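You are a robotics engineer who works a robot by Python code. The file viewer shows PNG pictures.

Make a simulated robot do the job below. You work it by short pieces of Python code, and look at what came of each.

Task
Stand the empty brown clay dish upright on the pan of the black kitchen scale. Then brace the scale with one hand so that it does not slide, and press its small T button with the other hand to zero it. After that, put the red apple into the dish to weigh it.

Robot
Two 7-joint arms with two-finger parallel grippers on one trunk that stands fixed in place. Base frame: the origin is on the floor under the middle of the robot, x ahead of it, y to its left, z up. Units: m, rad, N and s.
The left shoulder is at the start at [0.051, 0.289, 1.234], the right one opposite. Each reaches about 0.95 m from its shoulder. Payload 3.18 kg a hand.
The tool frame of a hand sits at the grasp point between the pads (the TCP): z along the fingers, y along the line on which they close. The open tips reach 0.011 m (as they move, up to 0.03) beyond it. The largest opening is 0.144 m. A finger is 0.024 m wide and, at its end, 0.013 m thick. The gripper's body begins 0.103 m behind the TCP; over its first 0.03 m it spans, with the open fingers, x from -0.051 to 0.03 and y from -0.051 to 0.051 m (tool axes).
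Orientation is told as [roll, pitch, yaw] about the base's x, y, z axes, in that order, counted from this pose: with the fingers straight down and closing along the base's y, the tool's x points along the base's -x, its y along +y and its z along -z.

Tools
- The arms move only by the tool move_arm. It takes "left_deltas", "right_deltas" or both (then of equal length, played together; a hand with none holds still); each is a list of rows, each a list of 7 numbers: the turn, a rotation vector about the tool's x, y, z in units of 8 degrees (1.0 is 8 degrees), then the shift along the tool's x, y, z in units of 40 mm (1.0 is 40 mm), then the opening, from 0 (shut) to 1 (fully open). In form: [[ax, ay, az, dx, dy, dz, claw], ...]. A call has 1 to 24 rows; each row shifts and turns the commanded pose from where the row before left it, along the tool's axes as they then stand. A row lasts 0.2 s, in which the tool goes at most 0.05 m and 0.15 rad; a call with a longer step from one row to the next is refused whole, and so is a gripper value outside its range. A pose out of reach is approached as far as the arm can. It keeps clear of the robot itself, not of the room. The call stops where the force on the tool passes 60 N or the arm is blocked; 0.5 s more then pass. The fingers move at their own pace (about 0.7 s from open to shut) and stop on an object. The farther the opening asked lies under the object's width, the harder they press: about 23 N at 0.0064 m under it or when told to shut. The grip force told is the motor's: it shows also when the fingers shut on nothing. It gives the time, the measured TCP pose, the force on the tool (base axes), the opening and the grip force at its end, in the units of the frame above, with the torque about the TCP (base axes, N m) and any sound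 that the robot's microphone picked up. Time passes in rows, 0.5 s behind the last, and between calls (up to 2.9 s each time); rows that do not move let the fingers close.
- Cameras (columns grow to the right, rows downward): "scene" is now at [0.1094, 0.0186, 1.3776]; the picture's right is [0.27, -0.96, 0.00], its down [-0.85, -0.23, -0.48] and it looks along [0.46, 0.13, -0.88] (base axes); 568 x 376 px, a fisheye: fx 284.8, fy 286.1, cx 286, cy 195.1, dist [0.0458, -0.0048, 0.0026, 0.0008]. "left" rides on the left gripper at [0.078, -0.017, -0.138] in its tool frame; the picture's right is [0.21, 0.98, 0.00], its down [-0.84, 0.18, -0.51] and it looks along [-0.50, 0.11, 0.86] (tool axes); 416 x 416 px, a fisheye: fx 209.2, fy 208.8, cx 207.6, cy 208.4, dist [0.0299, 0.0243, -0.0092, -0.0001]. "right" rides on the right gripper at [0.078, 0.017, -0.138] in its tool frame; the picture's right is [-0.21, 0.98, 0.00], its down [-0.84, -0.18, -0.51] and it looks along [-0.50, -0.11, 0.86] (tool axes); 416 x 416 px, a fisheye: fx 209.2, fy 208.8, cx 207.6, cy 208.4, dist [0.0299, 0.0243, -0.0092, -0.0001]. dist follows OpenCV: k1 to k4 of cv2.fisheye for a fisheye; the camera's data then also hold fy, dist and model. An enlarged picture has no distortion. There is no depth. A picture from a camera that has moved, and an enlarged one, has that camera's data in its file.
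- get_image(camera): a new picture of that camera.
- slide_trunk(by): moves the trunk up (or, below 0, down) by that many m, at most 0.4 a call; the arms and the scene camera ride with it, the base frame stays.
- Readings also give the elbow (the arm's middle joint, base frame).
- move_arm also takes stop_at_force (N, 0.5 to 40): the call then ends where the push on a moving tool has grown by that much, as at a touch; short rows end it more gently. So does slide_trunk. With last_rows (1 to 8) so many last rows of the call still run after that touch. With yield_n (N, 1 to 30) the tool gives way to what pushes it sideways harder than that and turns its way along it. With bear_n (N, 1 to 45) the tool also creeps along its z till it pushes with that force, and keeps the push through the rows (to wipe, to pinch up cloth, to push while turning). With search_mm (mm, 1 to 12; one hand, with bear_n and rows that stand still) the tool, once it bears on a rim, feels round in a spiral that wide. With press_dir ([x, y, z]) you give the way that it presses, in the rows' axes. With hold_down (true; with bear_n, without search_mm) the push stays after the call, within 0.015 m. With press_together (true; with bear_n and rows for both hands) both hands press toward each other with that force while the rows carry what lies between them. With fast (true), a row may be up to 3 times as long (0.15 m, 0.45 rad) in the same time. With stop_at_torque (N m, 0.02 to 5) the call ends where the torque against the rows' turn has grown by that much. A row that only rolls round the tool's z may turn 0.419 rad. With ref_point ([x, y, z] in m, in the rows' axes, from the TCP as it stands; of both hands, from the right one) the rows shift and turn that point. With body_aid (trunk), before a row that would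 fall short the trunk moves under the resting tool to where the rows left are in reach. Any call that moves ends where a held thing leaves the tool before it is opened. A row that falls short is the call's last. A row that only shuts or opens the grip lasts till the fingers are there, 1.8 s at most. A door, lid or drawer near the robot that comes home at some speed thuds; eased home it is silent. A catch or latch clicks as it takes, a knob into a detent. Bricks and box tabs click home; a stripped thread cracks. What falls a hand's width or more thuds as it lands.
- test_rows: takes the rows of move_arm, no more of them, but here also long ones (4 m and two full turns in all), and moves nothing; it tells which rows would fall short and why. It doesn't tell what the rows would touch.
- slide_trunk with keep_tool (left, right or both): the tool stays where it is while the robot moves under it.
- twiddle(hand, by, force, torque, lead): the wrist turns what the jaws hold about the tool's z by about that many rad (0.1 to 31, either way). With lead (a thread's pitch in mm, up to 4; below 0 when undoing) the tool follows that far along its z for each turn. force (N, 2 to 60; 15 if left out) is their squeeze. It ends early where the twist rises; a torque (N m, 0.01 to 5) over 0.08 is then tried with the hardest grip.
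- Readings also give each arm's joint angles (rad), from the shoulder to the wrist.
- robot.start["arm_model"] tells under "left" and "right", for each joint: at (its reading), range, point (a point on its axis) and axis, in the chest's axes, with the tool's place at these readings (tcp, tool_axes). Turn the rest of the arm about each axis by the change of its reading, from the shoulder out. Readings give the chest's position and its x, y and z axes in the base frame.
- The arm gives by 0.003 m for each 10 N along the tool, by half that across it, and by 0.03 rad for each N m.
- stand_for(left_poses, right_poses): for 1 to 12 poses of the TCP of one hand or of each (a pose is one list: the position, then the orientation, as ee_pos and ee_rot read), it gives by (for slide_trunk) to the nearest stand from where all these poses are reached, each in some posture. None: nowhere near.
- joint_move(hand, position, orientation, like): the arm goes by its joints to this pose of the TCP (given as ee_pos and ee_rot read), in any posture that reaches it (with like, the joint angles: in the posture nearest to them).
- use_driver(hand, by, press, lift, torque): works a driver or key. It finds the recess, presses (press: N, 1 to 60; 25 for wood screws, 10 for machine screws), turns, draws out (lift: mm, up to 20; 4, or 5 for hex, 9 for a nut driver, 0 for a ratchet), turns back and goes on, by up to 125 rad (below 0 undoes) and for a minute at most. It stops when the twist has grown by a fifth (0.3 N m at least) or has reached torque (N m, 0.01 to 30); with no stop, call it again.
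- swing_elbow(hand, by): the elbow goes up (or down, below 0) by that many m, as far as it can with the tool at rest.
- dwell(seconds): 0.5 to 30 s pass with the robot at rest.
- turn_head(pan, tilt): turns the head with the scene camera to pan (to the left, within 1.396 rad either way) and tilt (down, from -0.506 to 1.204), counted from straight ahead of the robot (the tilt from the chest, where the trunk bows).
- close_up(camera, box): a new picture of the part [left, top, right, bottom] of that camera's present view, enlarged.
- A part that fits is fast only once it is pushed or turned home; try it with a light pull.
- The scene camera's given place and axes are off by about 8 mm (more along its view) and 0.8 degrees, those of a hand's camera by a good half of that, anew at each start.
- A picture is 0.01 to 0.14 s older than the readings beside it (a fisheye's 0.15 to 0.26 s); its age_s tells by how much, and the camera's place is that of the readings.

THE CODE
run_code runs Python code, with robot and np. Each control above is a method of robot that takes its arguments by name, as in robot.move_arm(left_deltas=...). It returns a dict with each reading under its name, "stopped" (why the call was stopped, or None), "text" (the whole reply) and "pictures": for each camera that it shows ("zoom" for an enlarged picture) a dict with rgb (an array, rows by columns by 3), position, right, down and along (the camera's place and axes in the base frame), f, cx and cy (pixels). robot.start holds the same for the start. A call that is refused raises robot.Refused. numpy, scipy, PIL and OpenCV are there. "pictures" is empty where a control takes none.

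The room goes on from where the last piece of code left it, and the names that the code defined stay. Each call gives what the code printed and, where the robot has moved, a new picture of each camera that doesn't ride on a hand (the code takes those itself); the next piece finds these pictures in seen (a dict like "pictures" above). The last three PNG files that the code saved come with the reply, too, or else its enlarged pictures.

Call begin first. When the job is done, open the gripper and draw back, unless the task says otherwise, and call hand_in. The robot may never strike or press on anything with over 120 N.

Request:
begin()

```text
The code runs in /workdir/runs/start0.
clock: 0.0
left_ee_pos: [0.3827, 0.379, 1.2108]
left_ee_rot: [0.0, -0.001, -0.002]
left_wrist_force: [-0.4, -0.4, -0.1]
left_ft_torque: [0.01, -0.01, 0.0]
left_grip_width: 0.1438
left_grip_force: 0.1
left_joint angles: [-0.105, 2.211, 0.48, 2.073, 2.861, -1.84, 1.26]
left_elbow: [0.1057, 0.5721, 1.4583]
right_ee_pos: [0.3412, 0.0276, 1.274]
right_ee_rot: [-0.001, 0.002, -0.002]
right_wrist_force: [0.2, 0.1, 0.1]
right_ft_torque: [-0.01, -0.01, 0.02]
right_grip_width: 0.1435
right_grip_force: 0.1
right_joint angles: [2.262, 0.131, -1.459, 1.662, -1.569, 2.07, -2.231]
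right_elbow: [0.3309, -0.3042, 1.4664]
trunk travel left (down, up): [-0.313, 0.056]
chest position: [0.0308, -0.0001, 1.2343]
chest axes: [[1.0, -0.0004, -0.0051], [0.0004, 1.0, 0.0], [0.0051, 0.0, 1.0]]
head pan, tilt: [0.269, 1.07]
at 0 s; pictures: scene
```

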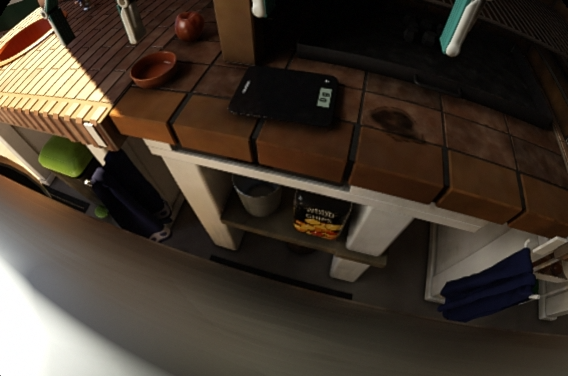

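```python
from PIL import Image
print(robot.start.keys())
print(robot.start['arm_model'])
def save(p,name,scale=1):
    im=Image.fromarray(p['rgb'])
    if scale!=1: im=im.resize((int(im.width*scale),int(im.height*scale)),Image.LANCZOS)
    im.save(name)
r=robot.get_image(camera='left'); L=r['pictures']['left']; print({k:v for k,v in L.items() if k!='rgb'})
r=robot.get_image(camera='right'); R=r['pictures']['right']
r=robot.close_up(camera='scene',box=[100,0,380,160]); Z=r['pictures']['zoom']; print({k:v for k,v in Z.items() if k!='rgb'}, Z['rgb'].shape)
save(L,'l.png',2);save(R,'r.png',2);save(Z,'z.png')
```

```text
dict_keys(['stopped', 'text', 'clock', 'left_ee_pos', 'left_ee_rot', 'left_wrist_force', 'left_ft_torque', 'left_grip_width', 'left_grip_force', 'left_joint angles', 'left_elbow', 'right_ee_pos', 'right_ee_rot', 'right_wrist_force', 'right_ft_torque', 'right_grip_width', 'right_grip_force', 'right_joint angles', 'right_elbow', 'trunk travel left (down, up)', 'chest position', 'chest axes', 'head pan, tilt', 'pictures', 'arm_model'])
{'left': {'at': [-0.10507, 2.21116, 0.47909, 2.0731, 2.8599, -1.83905, 1.25943], 'range': [[-1.15192, 2.96706], [-0.40143, 2.56563], [-2.56563, 2.56563], [0.03491, 2.51327], [-2.86234, 2.86234], [-2.86234, 2.86234], [-3.00197, 3.00197]], 'point': [[0.02, 0.2156, 0.0], [0.02, 0.2886, 0.0], [0.0269, 0.3761, 0.0649], [0.0716, 0.5718, 0.2249], [0.1708, 0.5222, 0.2404], [0.3484, 0.3788, 0.23], [0.3488, 0.3788, 0.175]], 'axis': [[0.0, -1.0, 0.0], [0.9945, 0.0, -0.1049], [-0.0627, -0.8018, -0.5943], [0.3838, 0.5303, -0.756], [-0.7773, 0.6275, 0.0455], [-0.828, -0.2644, 0.4944], [-0.0072, 0.0006, 1.0]], 'slides': [False, False, False, False, False, False, False], 'tcp': [0.3502, 0.3787, -0.021], 'tool_axes': [[-1.0, 0.0007, -0.0072], [0.0007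, 1.0, -0.0006], [0.0072, -0.0006, -1.0]]}, 'right': {'at': [2.26142, 0.13055, -1.45997, 1.66208, -1.56975, 2.07066, -2.23018], 'range': [[-1.15192, 2.96706], [-0.40143, 2.56563], [-2.56563, 2.56563], [0.03491, 2.51327], [-2.86234, 2.86234], [-2.86234, 2.86234], [-3.00197, 3.00197]], 'point': [[0.02, -0.2156, 0.0], [0.02, -0.2886, 0.0], [0.1035, -0.3028, 0.069], [0.2991, -0.3052, 0.2351], [0.3187, -0.1996, 0.2671], [0.3094, 0.0273, 0.2921], [0.3096, 0.0273, 0.2371]], 'axis': [[0.0, -1.0, 0.0], [0.637, 0.0, -0.7708], [0.7643, -0.1302, 0.6316], [-0.6442, -0.1097, 0.7569], [-0.0405, 0.9932, 0.1094], [-0.6822, 0.5312, -0.5025], [0.0037, 0.0004, -1.0]], 'slides': [False, False, False, False, False, False, False], 'tcp': [0.3103, 0.0274, 0.0411], 'tool_axes': [[-1.0, 0.0007, -0.0037], [0.0007, 1.0, 0.0004], [0.0037, 0.0004, -1.0]]}}
{'position': array([0.3012, 0.3626, 1.348 ]), 'right': array([-2.067e-01,  9.784e-01, -6.000e-04]), 'down': array([0.8419, 0.1782, 0.5095]), 'along': array([ 0.4986,  0.1047, -0.8605]), 'f': 209.2, 'cx': 207.6, 'cy': 208.4, 'fy': 208.8, 'dist': array([ 0.0299,  0.0243, -0.0092, -0.0001]), 'model': 'fisheye', 'age_s': 0.251}
{'position': array([0.1094, 0.0186, 1.3776]), 'right': array([ 0.2655, -0.9641,  0.    ]), 'down': array([-0.8453, -0.2328, -0.4809]), 'along': array([ 0.4637,  0.1277, -0.8768]), 'f': 440.7, 'cx': 392.5, 'cy': 516.2, 'age_s': 0.244} (568, 568, 3)
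at 0 s; pictures: l.png, r.png, z.png
```

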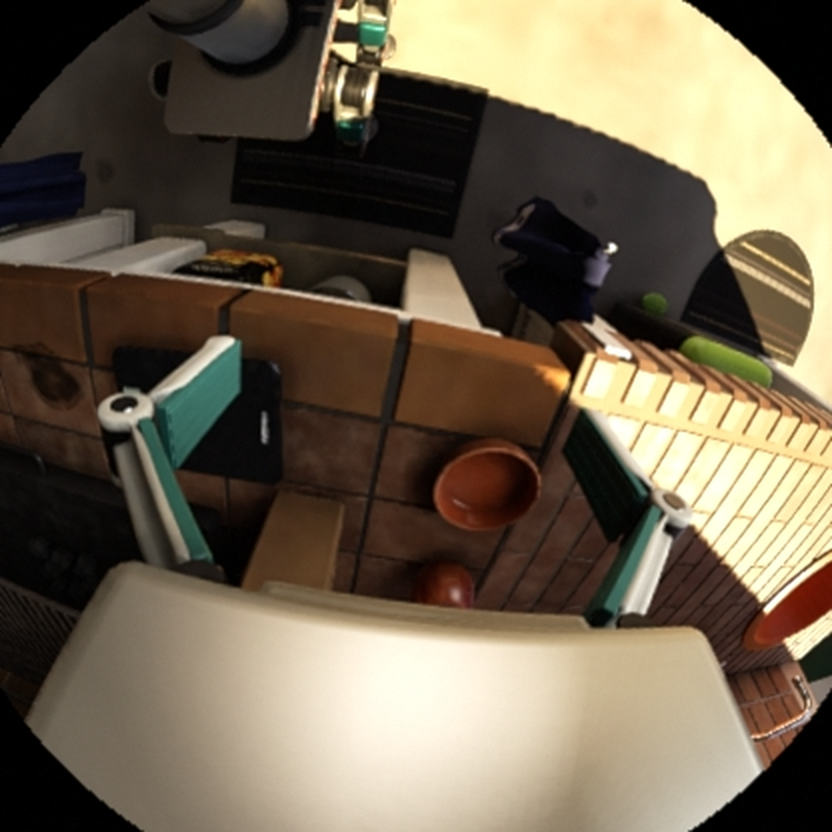

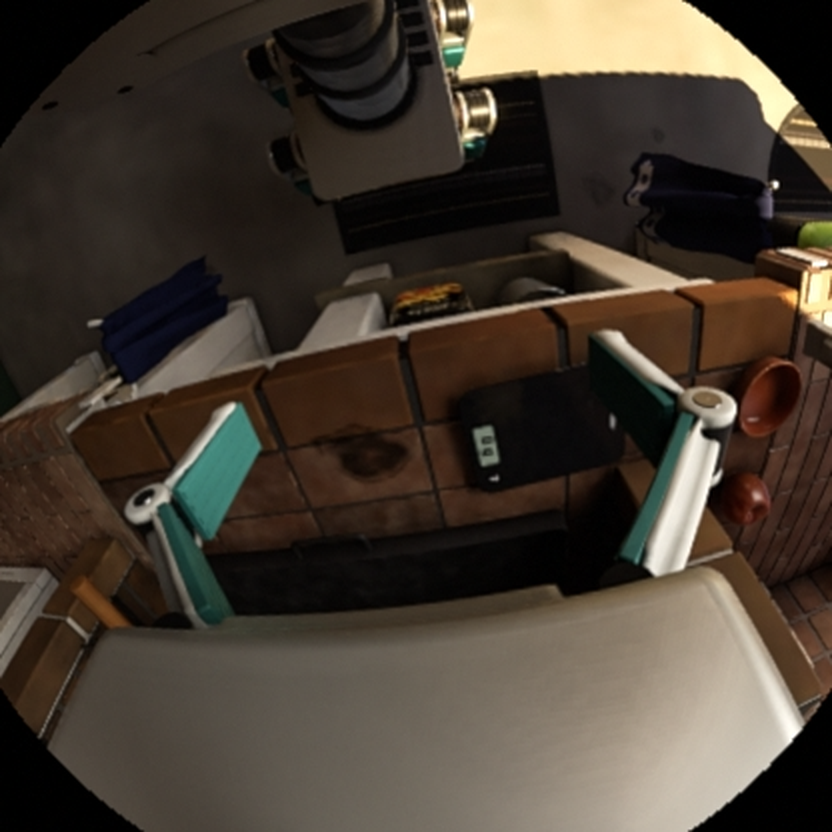

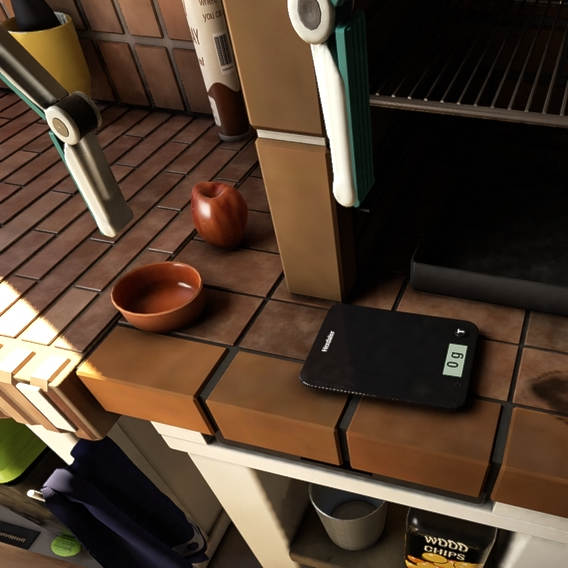

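```python
import cv2
from scipy.spatial.transform import Rotation as Rot
def ray(p,u,v):
    f=p['f']; fy=p.get('fy',f)
    x=(u-p['cx'])/f; y=(v-p['cy'])/fy
    if p.get('model')=='fisheye':
        k=p['dist']; rd=np.hypot(x,y); th=rd
        for i in range(20):
            th=rd/(1+k[0]*th**2+k[1]*th**4+k[2]*th**6+k[3]*th**8)
        d=np.array([x/rd*np.sin(th),y/rd*np.sin(th),np.cos(th)])
    else: d=np.array([x,y,1.])
    w=d[0]*np.array(p['right'])+d[1]*np.array(p['down'])+d[2]*np.array(p['along'])
    return np.array(p['position']),w/np.linalg.norm(w)
def proj(p,X):
    d=np.array(X)-p['position']; c=np.array([d@p['right'],d@p['down'],d@p['along']])
    f=p['f']; fy=p.get('fy',f)
    if p.get('model')=='fisheye':
        k=p['dist']; r=np.hypot(c[0],c[1]); th=np.arctan2(r,c[2]); rd=th*(1+k[0]*th**2+k[1]*th**4+k[2]*th**6+k[3]*th**8)
        return np.array([p['cx']+f*rd*c[0]/r,p['cy']+fy*rd*c[1]/r])
    return np.array([p['cx']+f*c[0]/c[2],p['cy']+fy*c[1]/c[2]])
def tri(*rays):
    A=np.zeros((3,3));b=np.zeros(3)
    for o,d in rays:
        M=np.eye(3)-np.outer(d,d);A+=M;b+=M@o
    X=np.linalg.solve(A,b)
    return X,[np.linalg.norm(np.cross(X-o,d)) for o,d in rays]
def onz(p,u,v,z):
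    o,d=ray(p,u,v); return o+d*(z-o[2])/d[2]
def gam(p,name,g=0.6,scale=1):
    a=(255*(p['rgb']/255.)**g).astype(np.uint8); im=Image.fromarray(a)
    if scale!=1: im=im.resize((int(im.width*scale),int(im.height*scale)),Image.LANCZOS)
    im.save(name)
S0=robot.start['pictures']['scene']
Z0=Z
ZS=robot.close_up(camera='scene',box=[222,45,352,145])['pictures']['zoom']; gam(ZS,'a.png',0.6,1.5)
ZR=robot.close_up(camera='right',box=[220,165,330,265])['pictures']['zoom']; gam(ZR,'b.png',0.6,1.5)
ZL=robot.close_up(camera='left',box=[180,200,300,320])['pictures']['zoom']; gam(ZL,'c.png',0.6,1.5)
print(ZS['rgb'].shape,ZR['rgb'].shape)
r=robot.turn_head(pan=0.27,tilt=0.45)
```

```text
(568, 568, 3) (416, 416, 3)
at 1 s; pictures: scene, a.png, b.png, c.png
```

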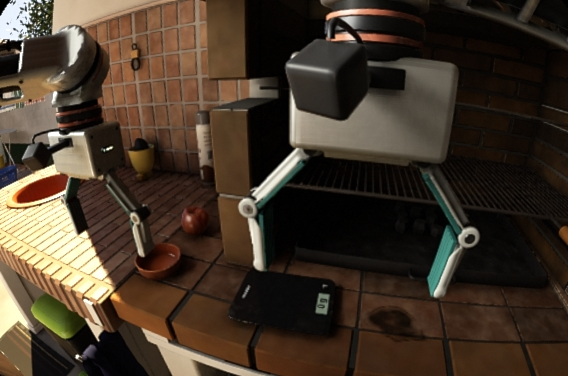

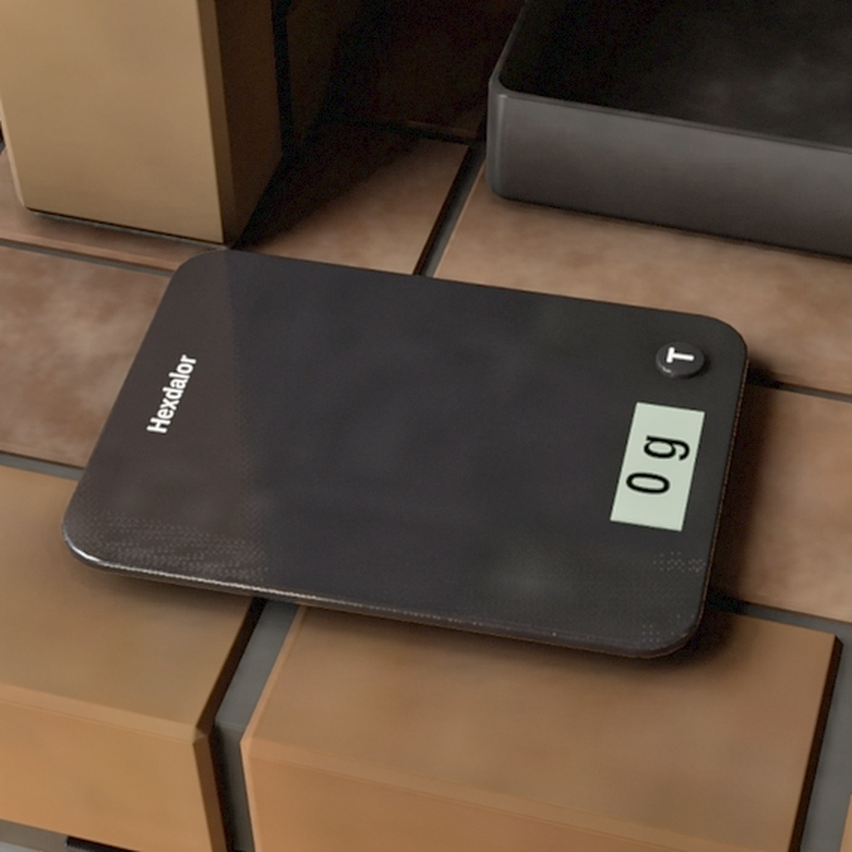

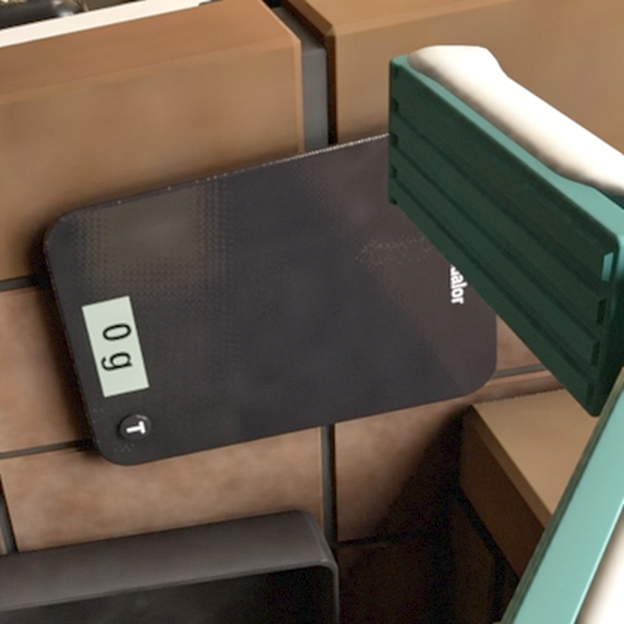

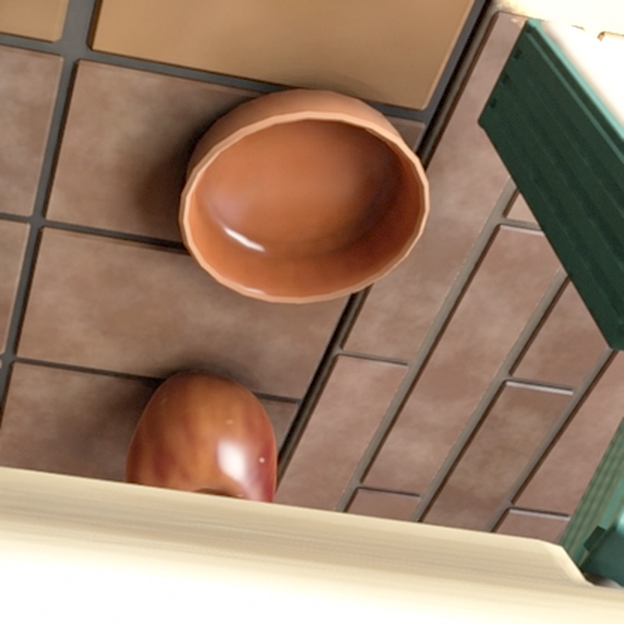

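```python
S1=seen['scene']
def T(*a): 
    X,e=tri(*[ray(p,u/s,v/s) for p,u,v,s in a]); return np.round(X,4),np.round(e,4)
print('T',T((ZS,680,355,1.5),(ZR,135,428,1.5)))
print('disp corners',T((ZS,637,402,1.5),(ZR,149,387,1.5)),T((ZS,704,411,1.5),(ZR,102,397,1.5)),T((ZS,682,531,1.5),(ZR,82,305,1.5)),T((ZS,611,520,1.5),(ZR,129,296,1.5)))
print('hex r',T((ZS,187,357,1.5),(ZR,457,303,1.5)))
print('pillar corner',T((ZS,224,245,1.5),(ZR,472,404,1.5)))
print('dish',T((Z0,157,287,1),(ZL,304,207,1.5)))
print('apple',T((Z0,219,214,1),(ZL,203,450,1.5)))
r=robot.turn_head(pan=0.1,tilt=-0.1)
S2=robot.get_image(camera='scene')['pictures']['scene']
gam(S1,'a.png',0.6,2);gam(S2,'b.png',0.6,2)
```

```text
T (array([0.6542, 0.0713, 0.9498]), array([0.0042, 0.0042]))
disp corners (array([0.63  , 0.0824, 0.9456]), array([0.0045, 0.0045])) (array([0.6313, 0.0565, 0.9459]), array([0.0035, 0.0035])) (array([0.566 , 0.0531, 0.9485]), array([0.0043, 0.0043])) (array([0.5667, 0.0785, 0.9467]), array([0.0043, 0.0043]))
hex r (array([0.6046, 0.2488, 0.9503]), array([0.0034, 0.0034]))
pillar corner (array([0.6852, 0.2636, 0.9393]), array([0.0047, 0.0047]))
dish (array([0.6026, 0.5145, 0.9707]), array([0.0009, 0.0009]))
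apple (array([0.8005, 0.5093, 0.9752]), array([0.0003, 0.0003]))
at 3 s; pictures: scene, a.png, b.png
```

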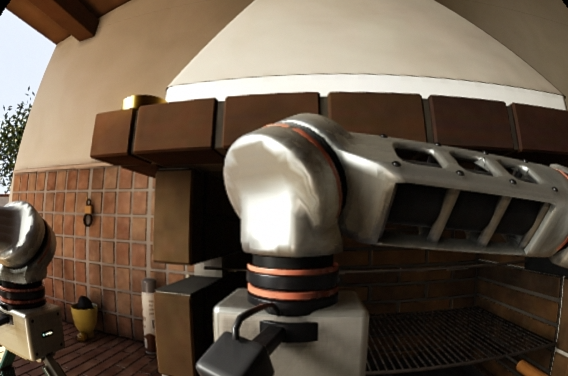

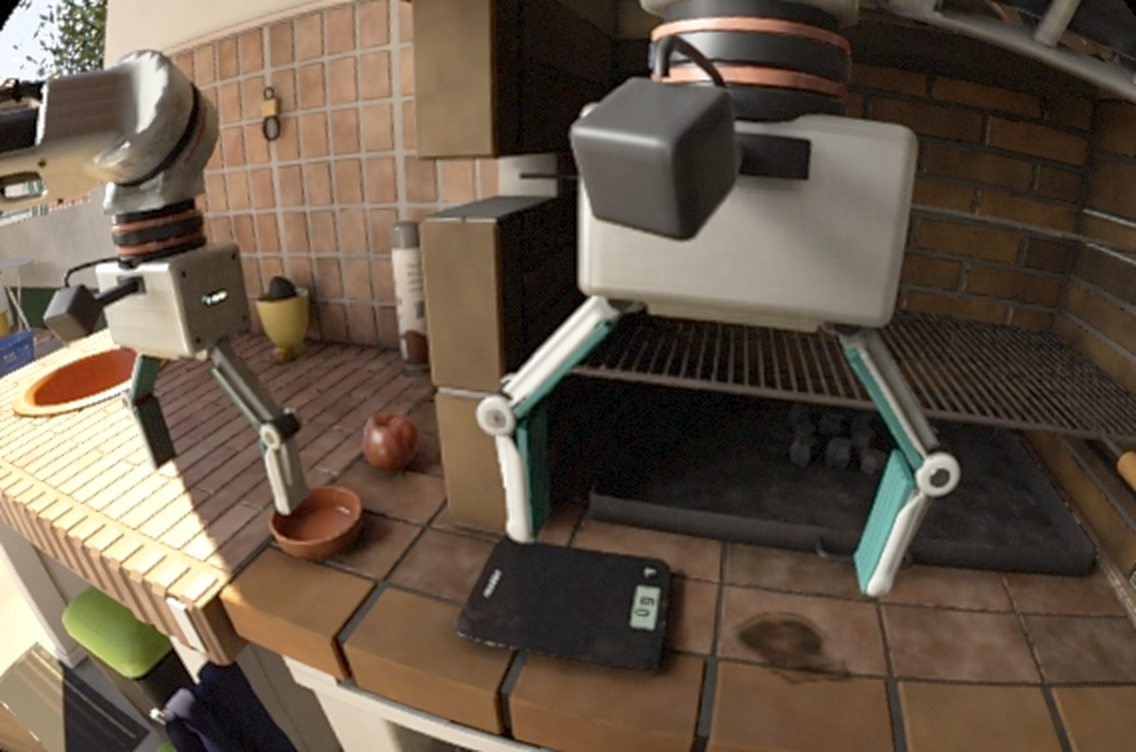

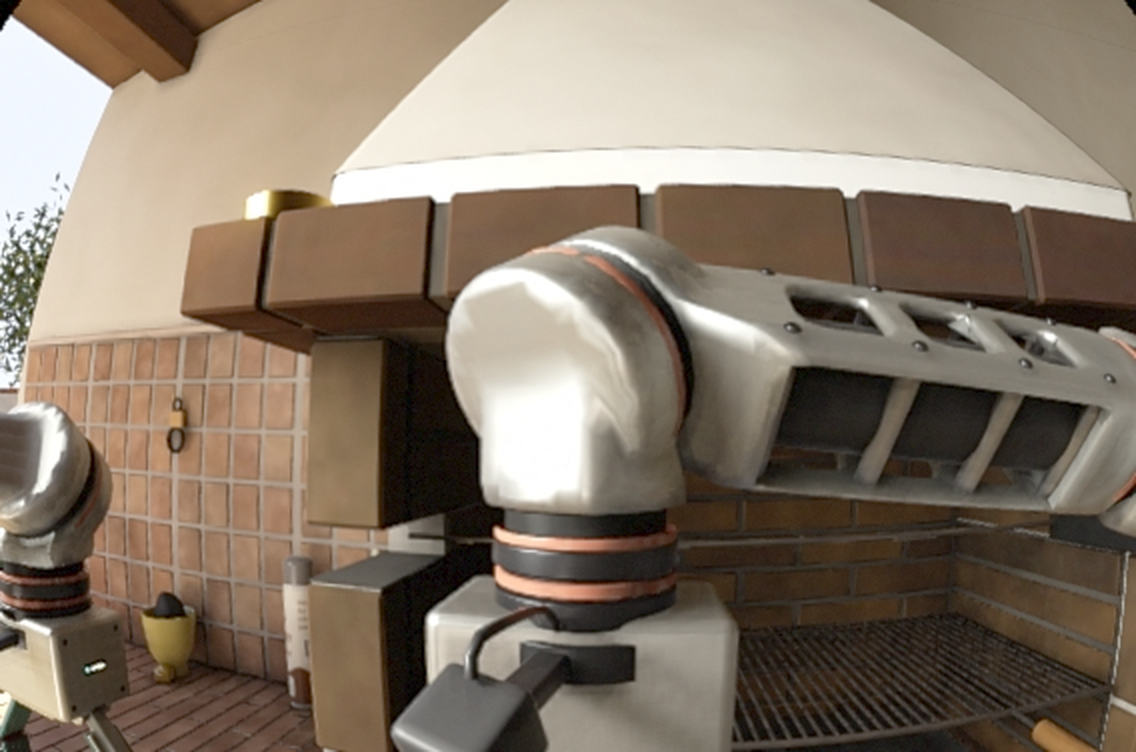

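```python
def onx(p,u,v,x):
    o,d=ray(p,u,v); return o+d*(x-o[0])/d[0]
np.set_printoptions(precision=4,suppress=True)
print('pillar top',onx(S2,385/2,338/2,0.685),onx(S2,313/2,338/2,0.685))
for x in (0.55,0.58,0.6): print('mantel',onx(S2,428/2,295/2,x),onx(S2,182/2,313/2,x))
for uv in [(195,243),(747,320),(700,665),(55,555)]:
    print('scale corner',onz(ZS,uv[0]/1.5,uv[1]/1.5,0.948))
for uv in [(178,215),(430,195),(300,112),(290,303)]:
    print('dish rim',onz(ZL,uv[0]/1.5,uv[1]/1.5,0.971))
print('pillar L',onz(Z0,289,291,0.93),onz(Z0,342,301,0.93))
print('tray',onz(Z0,411,288,0.93))
r=robot.turn_head(pan=0.35,tilt=0.75)
S3=robot.get_image(camera='scene')['pictures']['scene']
gam(S3,'a.png',0.6,2)
gam(R,'b.png',0.5,2)
```

```text
pillar top [0.685  0.2601 1.601 ] [0.685  0.3487 1.6044]
mantel [0.55   0.1632 1.6063] [0.55   0.4187 1.6069]
mantel [0.58   0.1744 1.6149] [0.58   0.4486 1.6156]
mantel [0.6    0.1819 1.6206] [0.6    0.4685 1.6213]
scale corner [0.6708 0.2652 0.948 ]
scale corner [0.6834 0.0464 0.948 ]
scale corner [0.508  0.0311 0.948 ]
scale corner [0.4979 0.2569 0.948 ]
dish rim [0.6204 0.4512 0.971 ]
dish rim [0.58   0.5762 0.971 ]
dish rim [0.5436 0.4947 0.971 ]
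dish rim [0.6704 0.5275 0.971 ]
pillar L [0.7004 0.3542 0.93  ] [0.6993 0.2639 0.93  ]
tray [0.76   0.1667 0.93  ]
at 4 s; pictures: scene, a.png, b.png
```

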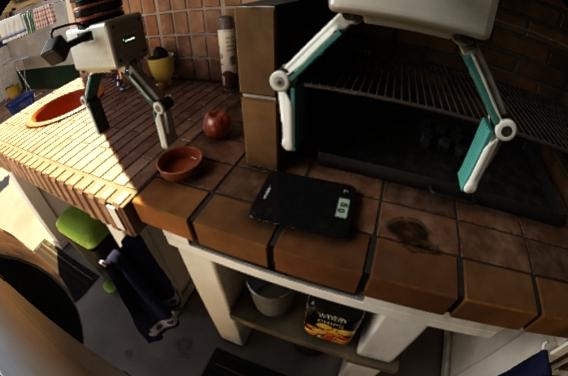

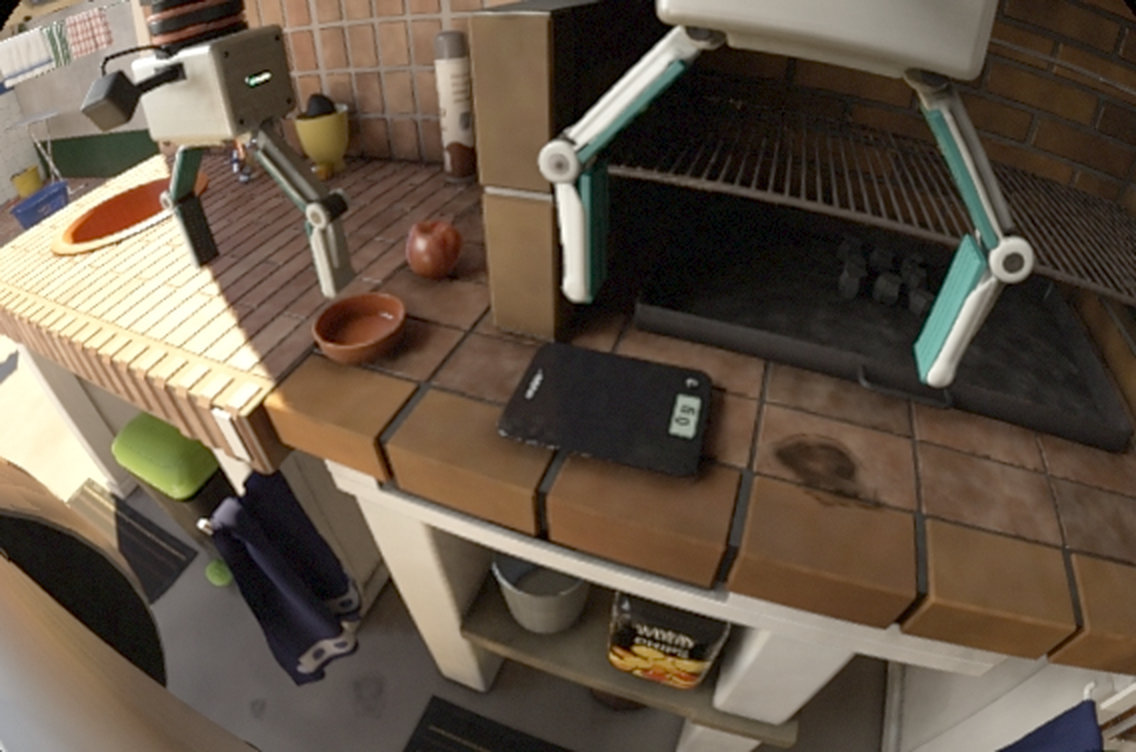

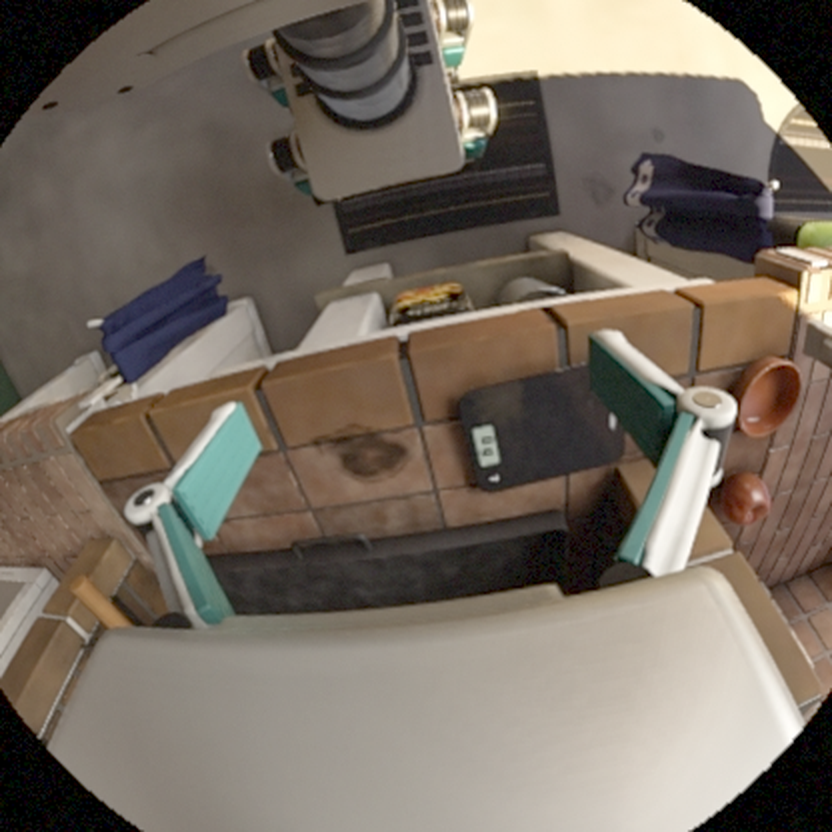

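```python
R0=np.diag([-1.,1,-1])
def Rm(rpy): return Rot.from_euler('xyz',rpy).as_matrix()@R0
def rpy(R): return Rot.from_matrix(R@R0.T).as_euler('xyz')
st=dict(r)
grip={'left':1.0,'right':1.0}
def upd(r):
    global st
    for k,v in r.items():
        if k not in('pictures',): st[k]=v
    return r
def pose(h): return np.array(st[h+'_ee_pos']),Rm(st[h+'_ee_rot'])
def mkrows(p0,Ra,p1,Rb,g0,g1,step=0.025,astep=0.1,n=None):
    rv=Rot.from_matrix(Ra.T@Rb).as_rotvec(); d=np.array(p1)-p0
    if n is None: n=max(1,int(np.ceil(max(np.linalg.norm(d)/step,np.linalg.norm(rv)/astep))))
    rows=[];Rc=Ra.copy()
    for i in range(n):
        s=Rc.T@(d/n)/0.04; a=rv/n/np.radians(8)
        rows.append([*map(float,a),*map(float,s),float(g1)])
        Rc=Rc@Rot.from_rotvec(rv/n).as_matrix()
    return rows
def show(h):
    print(h,'pos',st[h+'_ee_pos'],'rot',st[h+'_ee_rot'],'F',st[h+'_wrist_force'],'T',st[h+'_ft_torque'],'w',st[h+'_grip_width'],'gf',st[h+'_grip_force'],'elb',st[h+'_elbow'],'stopped',st['stopped'])
def go(h,p=None,rot=None,g=None,d=None,step=0.025,astep=0.1,test=False,quiet=False,**kw):
    p0,Ra=pose(h)
    p1=p0.copy() if p is None else np.array(p,float)
    if d is not None: p1=p1+np.array(d)
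    Rb=Ra if rot is None else (Rm(rot) if np.shape(rot)==(3,) else rot)
    g1=grip[h] if g is None else g
    rows=mkrows(p0,Ra,p1,Rb,grip[h],g1,step,astep)
    if test:
        rr=robot.test_rows(**{h+'_deltas':rows[:24]}); print(rr['text']); return rr
    grip[h]=g1
    for i in range(0,len(rows),24):
        rr=upd(robot.move_arm(**{h+'_deltas':rows[i:i+24]},**kw))
        if rr['stopped']: break
    if not quiet: show(h)
    return rr
def pic(c): return robot.get_image(camera=c)['pictures'][c]
def zoom(c,X,half,p=None):
    p=p or pic(c); u,v=proj(p,X); H,W=p['rgb'].shape[:2]
    b=[int(max(0,u-half)),int(max(0,v-half)),int(min(W,u+half)),int(min(H,v+half))]
    return robot.close_up(camera=c,box=b)['pictures']['zoom']
go('right',[0.42,-0.12,1.2],[0,0,0],test=True)
go('left',[0.55,0.50,1.10],[0,0,0],test=True)
rr=go('right',[0.42,-0.12,1.2],[0,0,0]); print(rr['text'])
go('left',[0.55,0.50,1.10],[0,0,0])
L1=pic('left'); gam(L1,'a.png',0.6,2)
ZD1=zoom('left',[0.6,0.515,0.96],70,L1); gam(ZD1,'b.png',0.6,2)
```

```text
every row is in reach
every row is in reach
right pos [0.4172, -0.1188, 1.1985] rot [0.0, 0.002, 0.0] F [-0.4, 0.0, 0.0] T [0.05, 0.03, 0.01] w 0.1433 gf 0.1 elb [0.3296, -0.4434, 1.4133] stopped None
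clock: 6.5
left_ee_pos: [0.3825, 0.3794, 1.2108]
left_ee_rot: [-0.001, -0.001, -0.002]
left_wrist_force: [-0.8, 0.0, 0.1]
left_ft_torque: [-0.03, -0.06, 0.0]
left_grip_width: 0.1438
left_grip_force: 0.0
left_joint angles: [-0.105, 2.211, 0.48, 2.073, 2.861, -1.84, 1.258]
left_elbow: [0.1044, 0.5737, 1.4568]
right_ee_pos: [0.4172, -0.1188, 1.1985]
right_ee_rot: [0.0, 0.002, 0.0]
right_wrist_force: [-0.4, 0.0, 0.0]
right_ft_torque: [0.05, 0.03, 0.01]
right_grip_width: 0.1433
right_grip_force: 0.1
right_joint angles: [2.15, 0.522, -1.621, 1.902, -1.681, 1.998, -2.416]
right_elbow: [0.3296, -0.4434, 1.4133]
right joints allow a turn about the tool's z of: [5.76, -0.524]
trunk travel left (down, up): [-0.313, 0.056]
chest position: [0.0307, 0.0001, 1.2343]
chest axes: [[1.0, 0.0, -0.0051], [0.0, 1.0, -0.0002], [0.0051, 0.0002, 1.0]]
head pan, tilt: [0.349, 0.75]
left pos [0.5467, 0.5011, 1.0998] rot [-0.001, 0.001, -0.002] F [0.3, -0.8, -0.5] T [0.05, 0.0, 0.0] w 0.1438 gf 0.1 elb [0.2217, 0.5685, 1.3943] stopped None
at 9 s; pictures: scene, a.png, b.png
```

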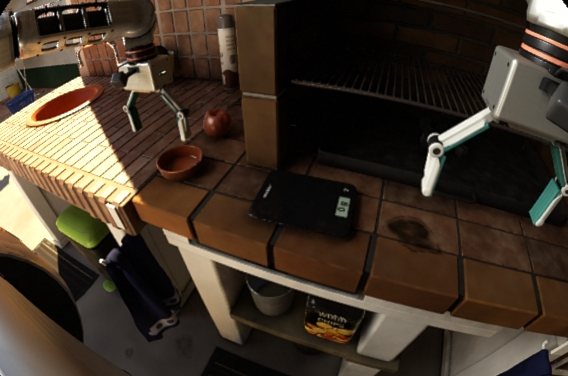

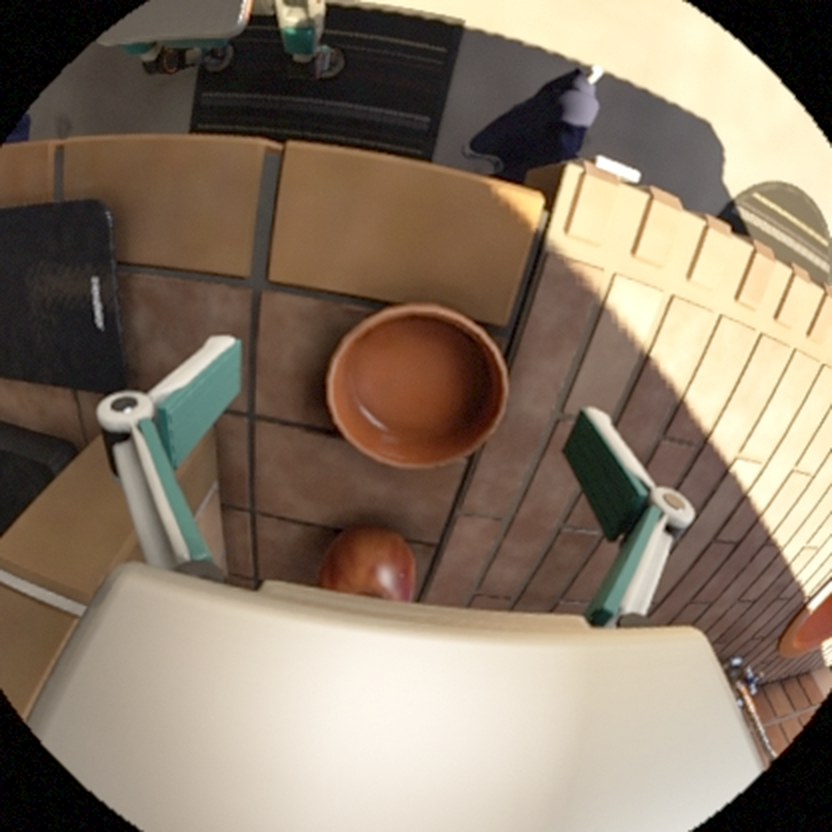

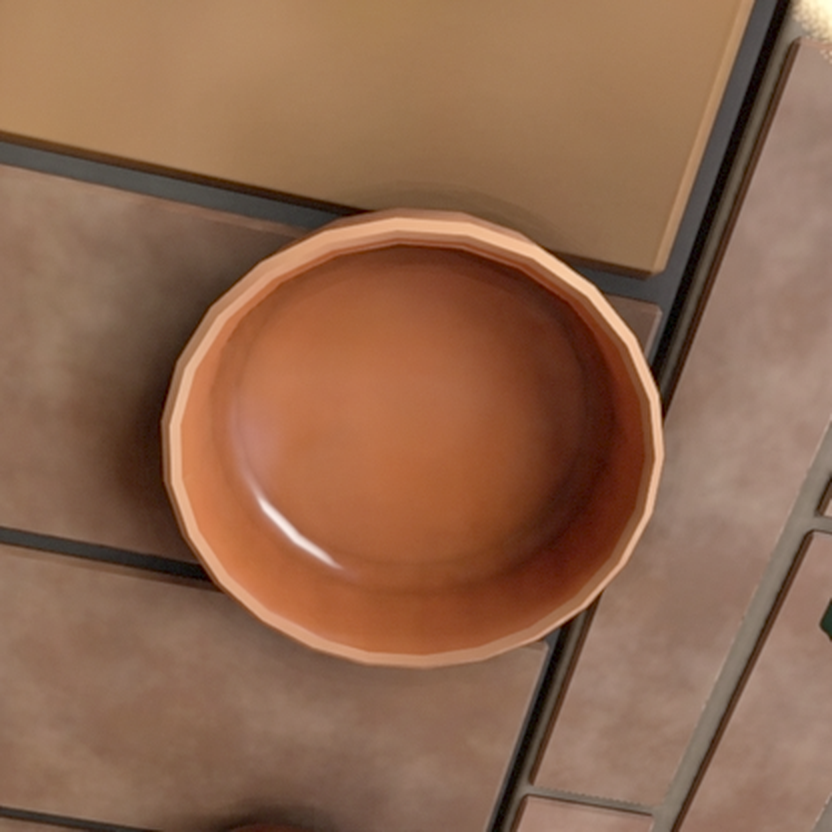

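```python
from scipy.optimize import least_squares
pts1=[(163,440),(175,365),(205,312),(255,265),(320,230),(395,217),(470,222),(535,248),(595,290),(637,345),(660,410),(662,470),(645,530),(605,590),(555,632),(490,658),(420,668),(350,659),(280,631),(225,587),(185,535)]
pts0=[(178,215),(186,183),(205,155),(240,130),(275,116),(315,111),(355,117),(390,135),(417,160),(430,195),(425,225),(405,255),(370,283),(330,299),(290,303),(250,297),(215,278),(190,250)]
def res(q):
    out=[]
    for p,pts,s in((ZD1,pts1,2),(ZL,pts0,1.5)):
        for u,v in pts:
            X=onz(p,u/s,v/s,q[2]); out.append(np.hypot(X[0]-q[0],X[1]-q[1])-q[3])
    return out
o=least_squares(res,[0.6,0.51,0.97,0.06]); print(o.x,np.abs(o.fun).max())
print('tile',T((ZD1,660,278,2),(ZL,427,110,1.5)),T((ZD1,545,645,2),(ZL,348,297,1.5)),T((ZD1,520,795,2),(ZL,336,355,1.5)))
S4=pic('scene'); ZD2=zoom('scene',[0.66,0.51,0.96],55,S4); gam(ZD2,'a.png',0.6,1.5)
ZS2=zoom('left',[0.59,0.2,0.95],60,L1); gam(ZS2,'b.png',0.5,2)
```

```text
[0.6019 0.5137 0.9758 0.0648] 0.0015445993061661972
tile (array([0.5507, 0.5725, 0.9364]), array([0.0006, 0.0006])) (array([0.6585, 0.5621, 0.968 ]), array([0.0042, 0.0042])) (array([0.7379, 0.5819, 0.9415]), array([0.0005, 0.0005]))
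at 9 s; pictures: a.png, b.png
```

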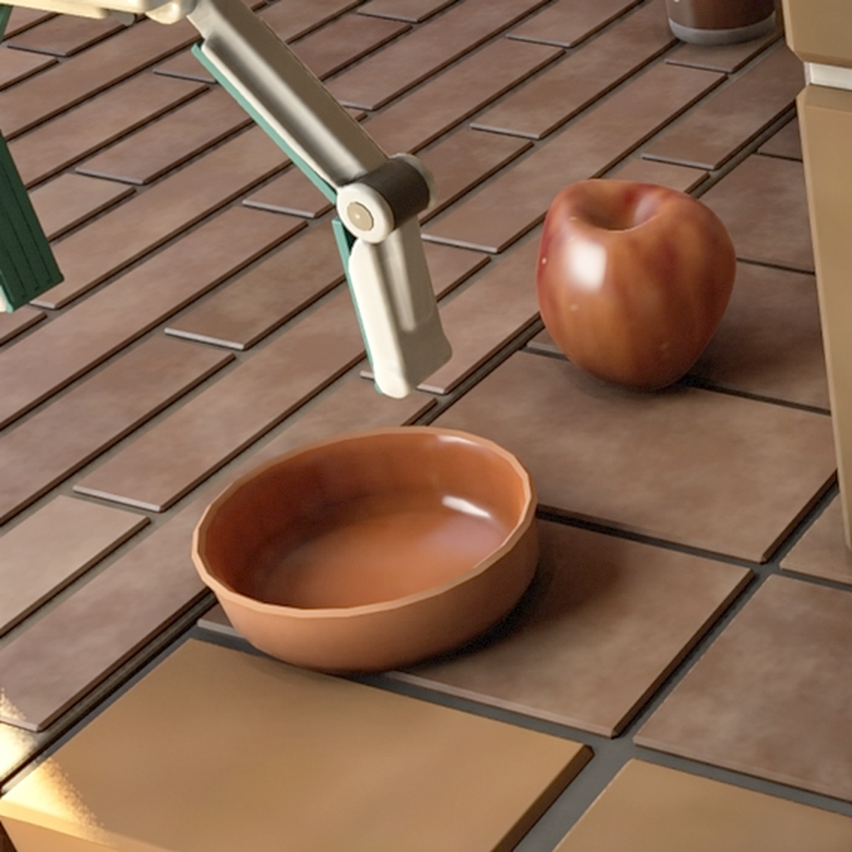

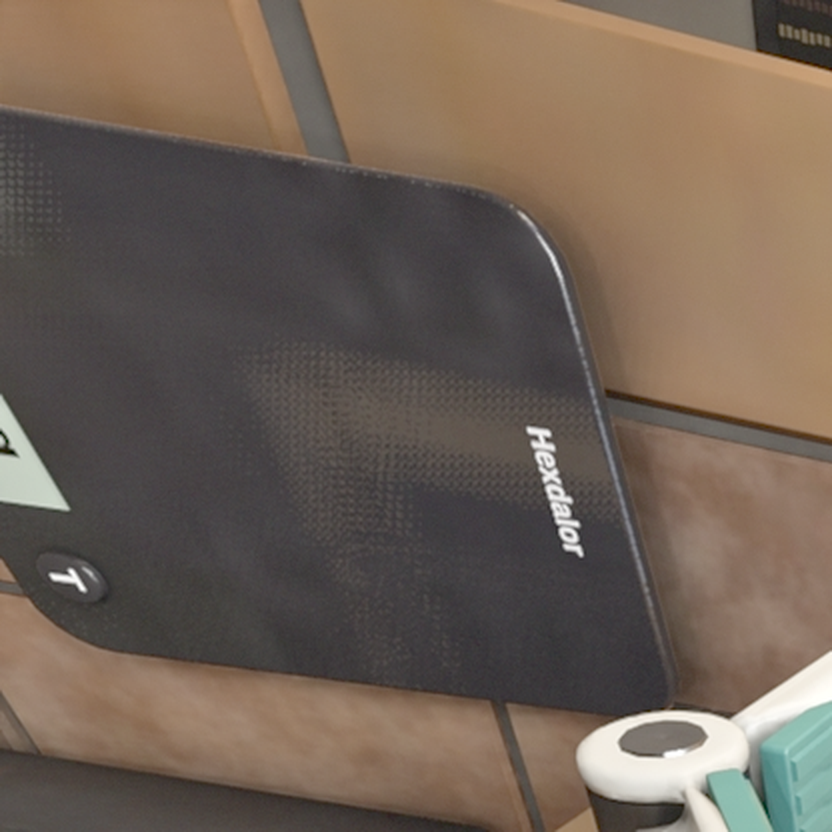

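```python
go('left',[0.602,0.514,1.02],[0,0,0],step=0.02)
go('left',[0.602,0.514,1.005],[0,0,0],step=0.02)
L2=pic('left'); gam(L2,'a.png',0.6,2)
ZD3=zoom('left',[0.602,0.514,0.976],110,L2); 
im=(255*(ZD3['rgb']/255.)**0.6).astype(np.uint8); im=cv2.resize(im,None,fx=2,fy=2,interpolation=cv2.INTER_CUBIC)
for a in np.linspace(0,2*np.pi,36):
    u,v=proj(ZD3,[0.6019+0.0648*np.cos(a),0.5137+0.0648*np.sin(a),0.9758])*2
    cv2.circle(im,(int(u),int(v)),2,(0,255,0),-1)
Image.fromarray(im).save('b.png')
gam(zoom('scene',[0.602,0.514,0.98],50),'c.png',0.6,1.5)
```

```text
left pos [0.6032, 0.5127, 1.0208] rot [-0.001, 0.001, -0.002] F [0.0, -0.1, 0.3] T [0.02, 0.0, 0.02] w 0.1438 gf 0.2 elb [0.2796, 0.5468, 1.356] stopped None
left pos [0.603, 0.513, 1.0051] rot [0.0, -0.001, -0.002] F [0.3, -0.6, -1.2] T [-0.02, 0.01, -0.03] w 0.1438 gf 0.0 elb [0.2809, 0.5506, 1.3511] stopped None
at 11 s; pictures: scene, a.png, b.png, c.png
```

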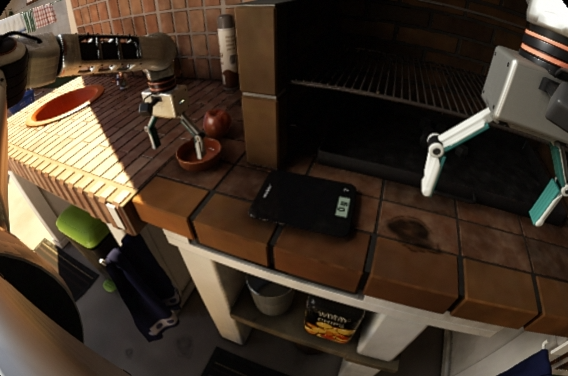

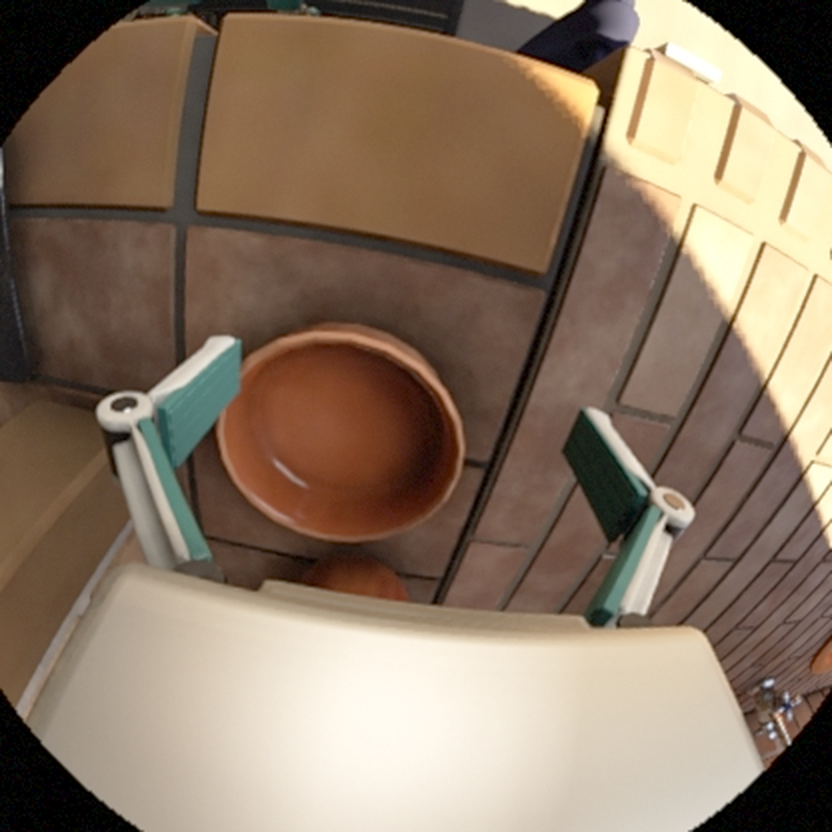

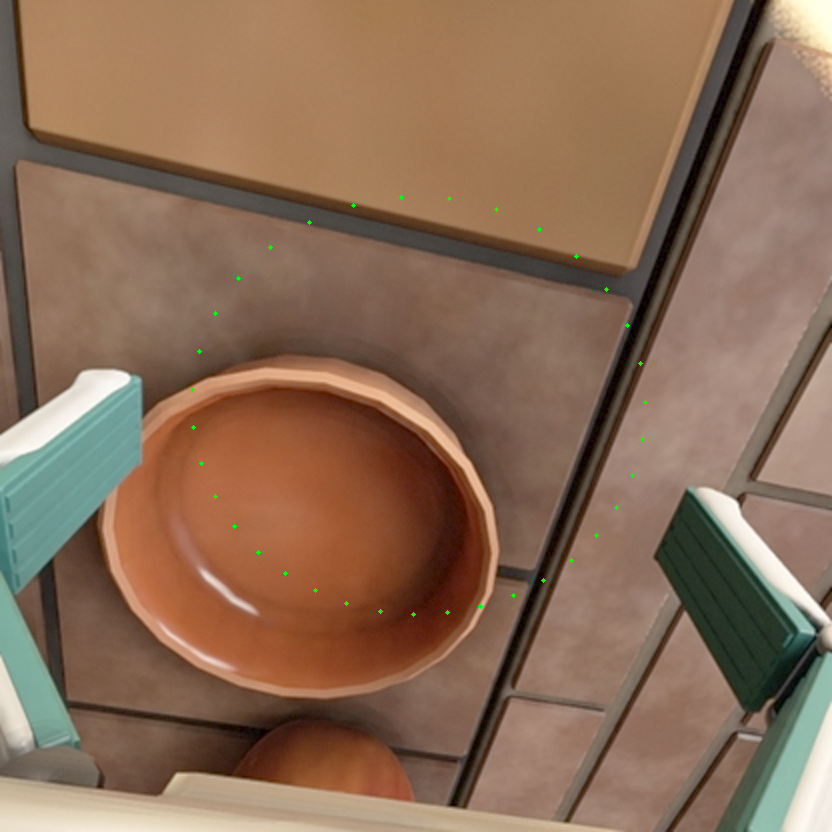

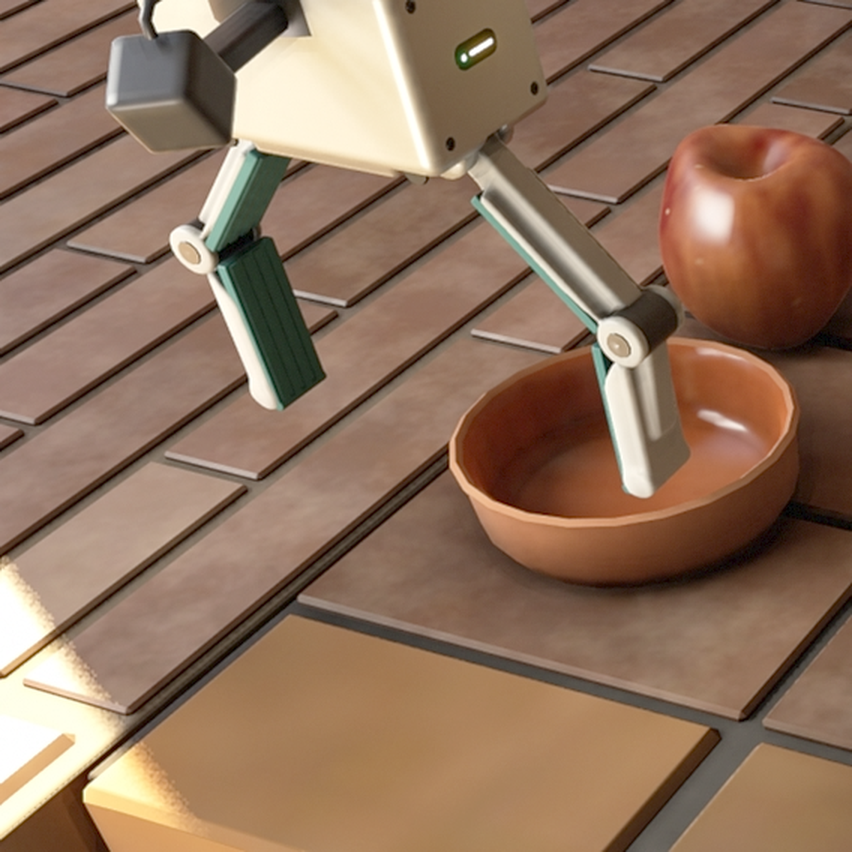

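```python
rr=upd(robot.dwell(seconds=1.5)); print(rr['text'])
ZD4=zoom('left',[0.645,0.485,0.976],85); gam(ZD4,'a.png',0.6,2)
ZD5=zoom('scene',[0.66,0.485,0.97],45); gam(ZD5,'b.png',0.6,1.5)
print(onz(ZD3,300/2,530/2,0.976))
```

```text
clock: 12.6
left_ee_pos: [0.6029, 0.5132, 1.0052]
left_ee_rot: [0.0, -0.001, 0.006]
left_wrist_force: [-0.2, -0.4, 0.4]
left_mean force: [0.01, 0.22, -0.13]
left_ft_torque: [0.0, -0.01, 0.01]
left_grip_width: 0.1438
left_grip_force: 0.0
left_joint angles: [-0.986, 2.3, 0.623, 1.299, 2.515, -1.464, 0.616]
left_elbow: [0.2809, 0.5506, 1.3511]
right_ee_pos: [0.4175, -0.1187, 1.1985]
right_ee_rot: [-0.001, 0.002, -0.002]
right_wrist_force: [0.2, -0.2, -0.4]
right_mean force: [0.11, 0.0, 0.26]
right_ft_torque: [0.02, -0.02, 0.06]
right_grip_width: 0.1433
right_grip_force: 0.1
right_joint angles: [2.154, 0.52, -1.621, 1.901, -1.681, 2.0, -2.417]
right_elbow: [0.3299, -0.4418, 1.4098]
trunk travel left (down, up): [-0.313, 0.056]
chest position: [0.0307, -0.0009, 1.2334]
chest axes: [[1.0, 0.0, -0.0055], [0.0, 1.0, 0.0], [0.0055, 0.0, 1.0]]
head pan, tilt: [0.349, 0.75]
[0.6391 0.4833 0.976 ]
at 13 s; pictures: scene, a.png, b.png
```

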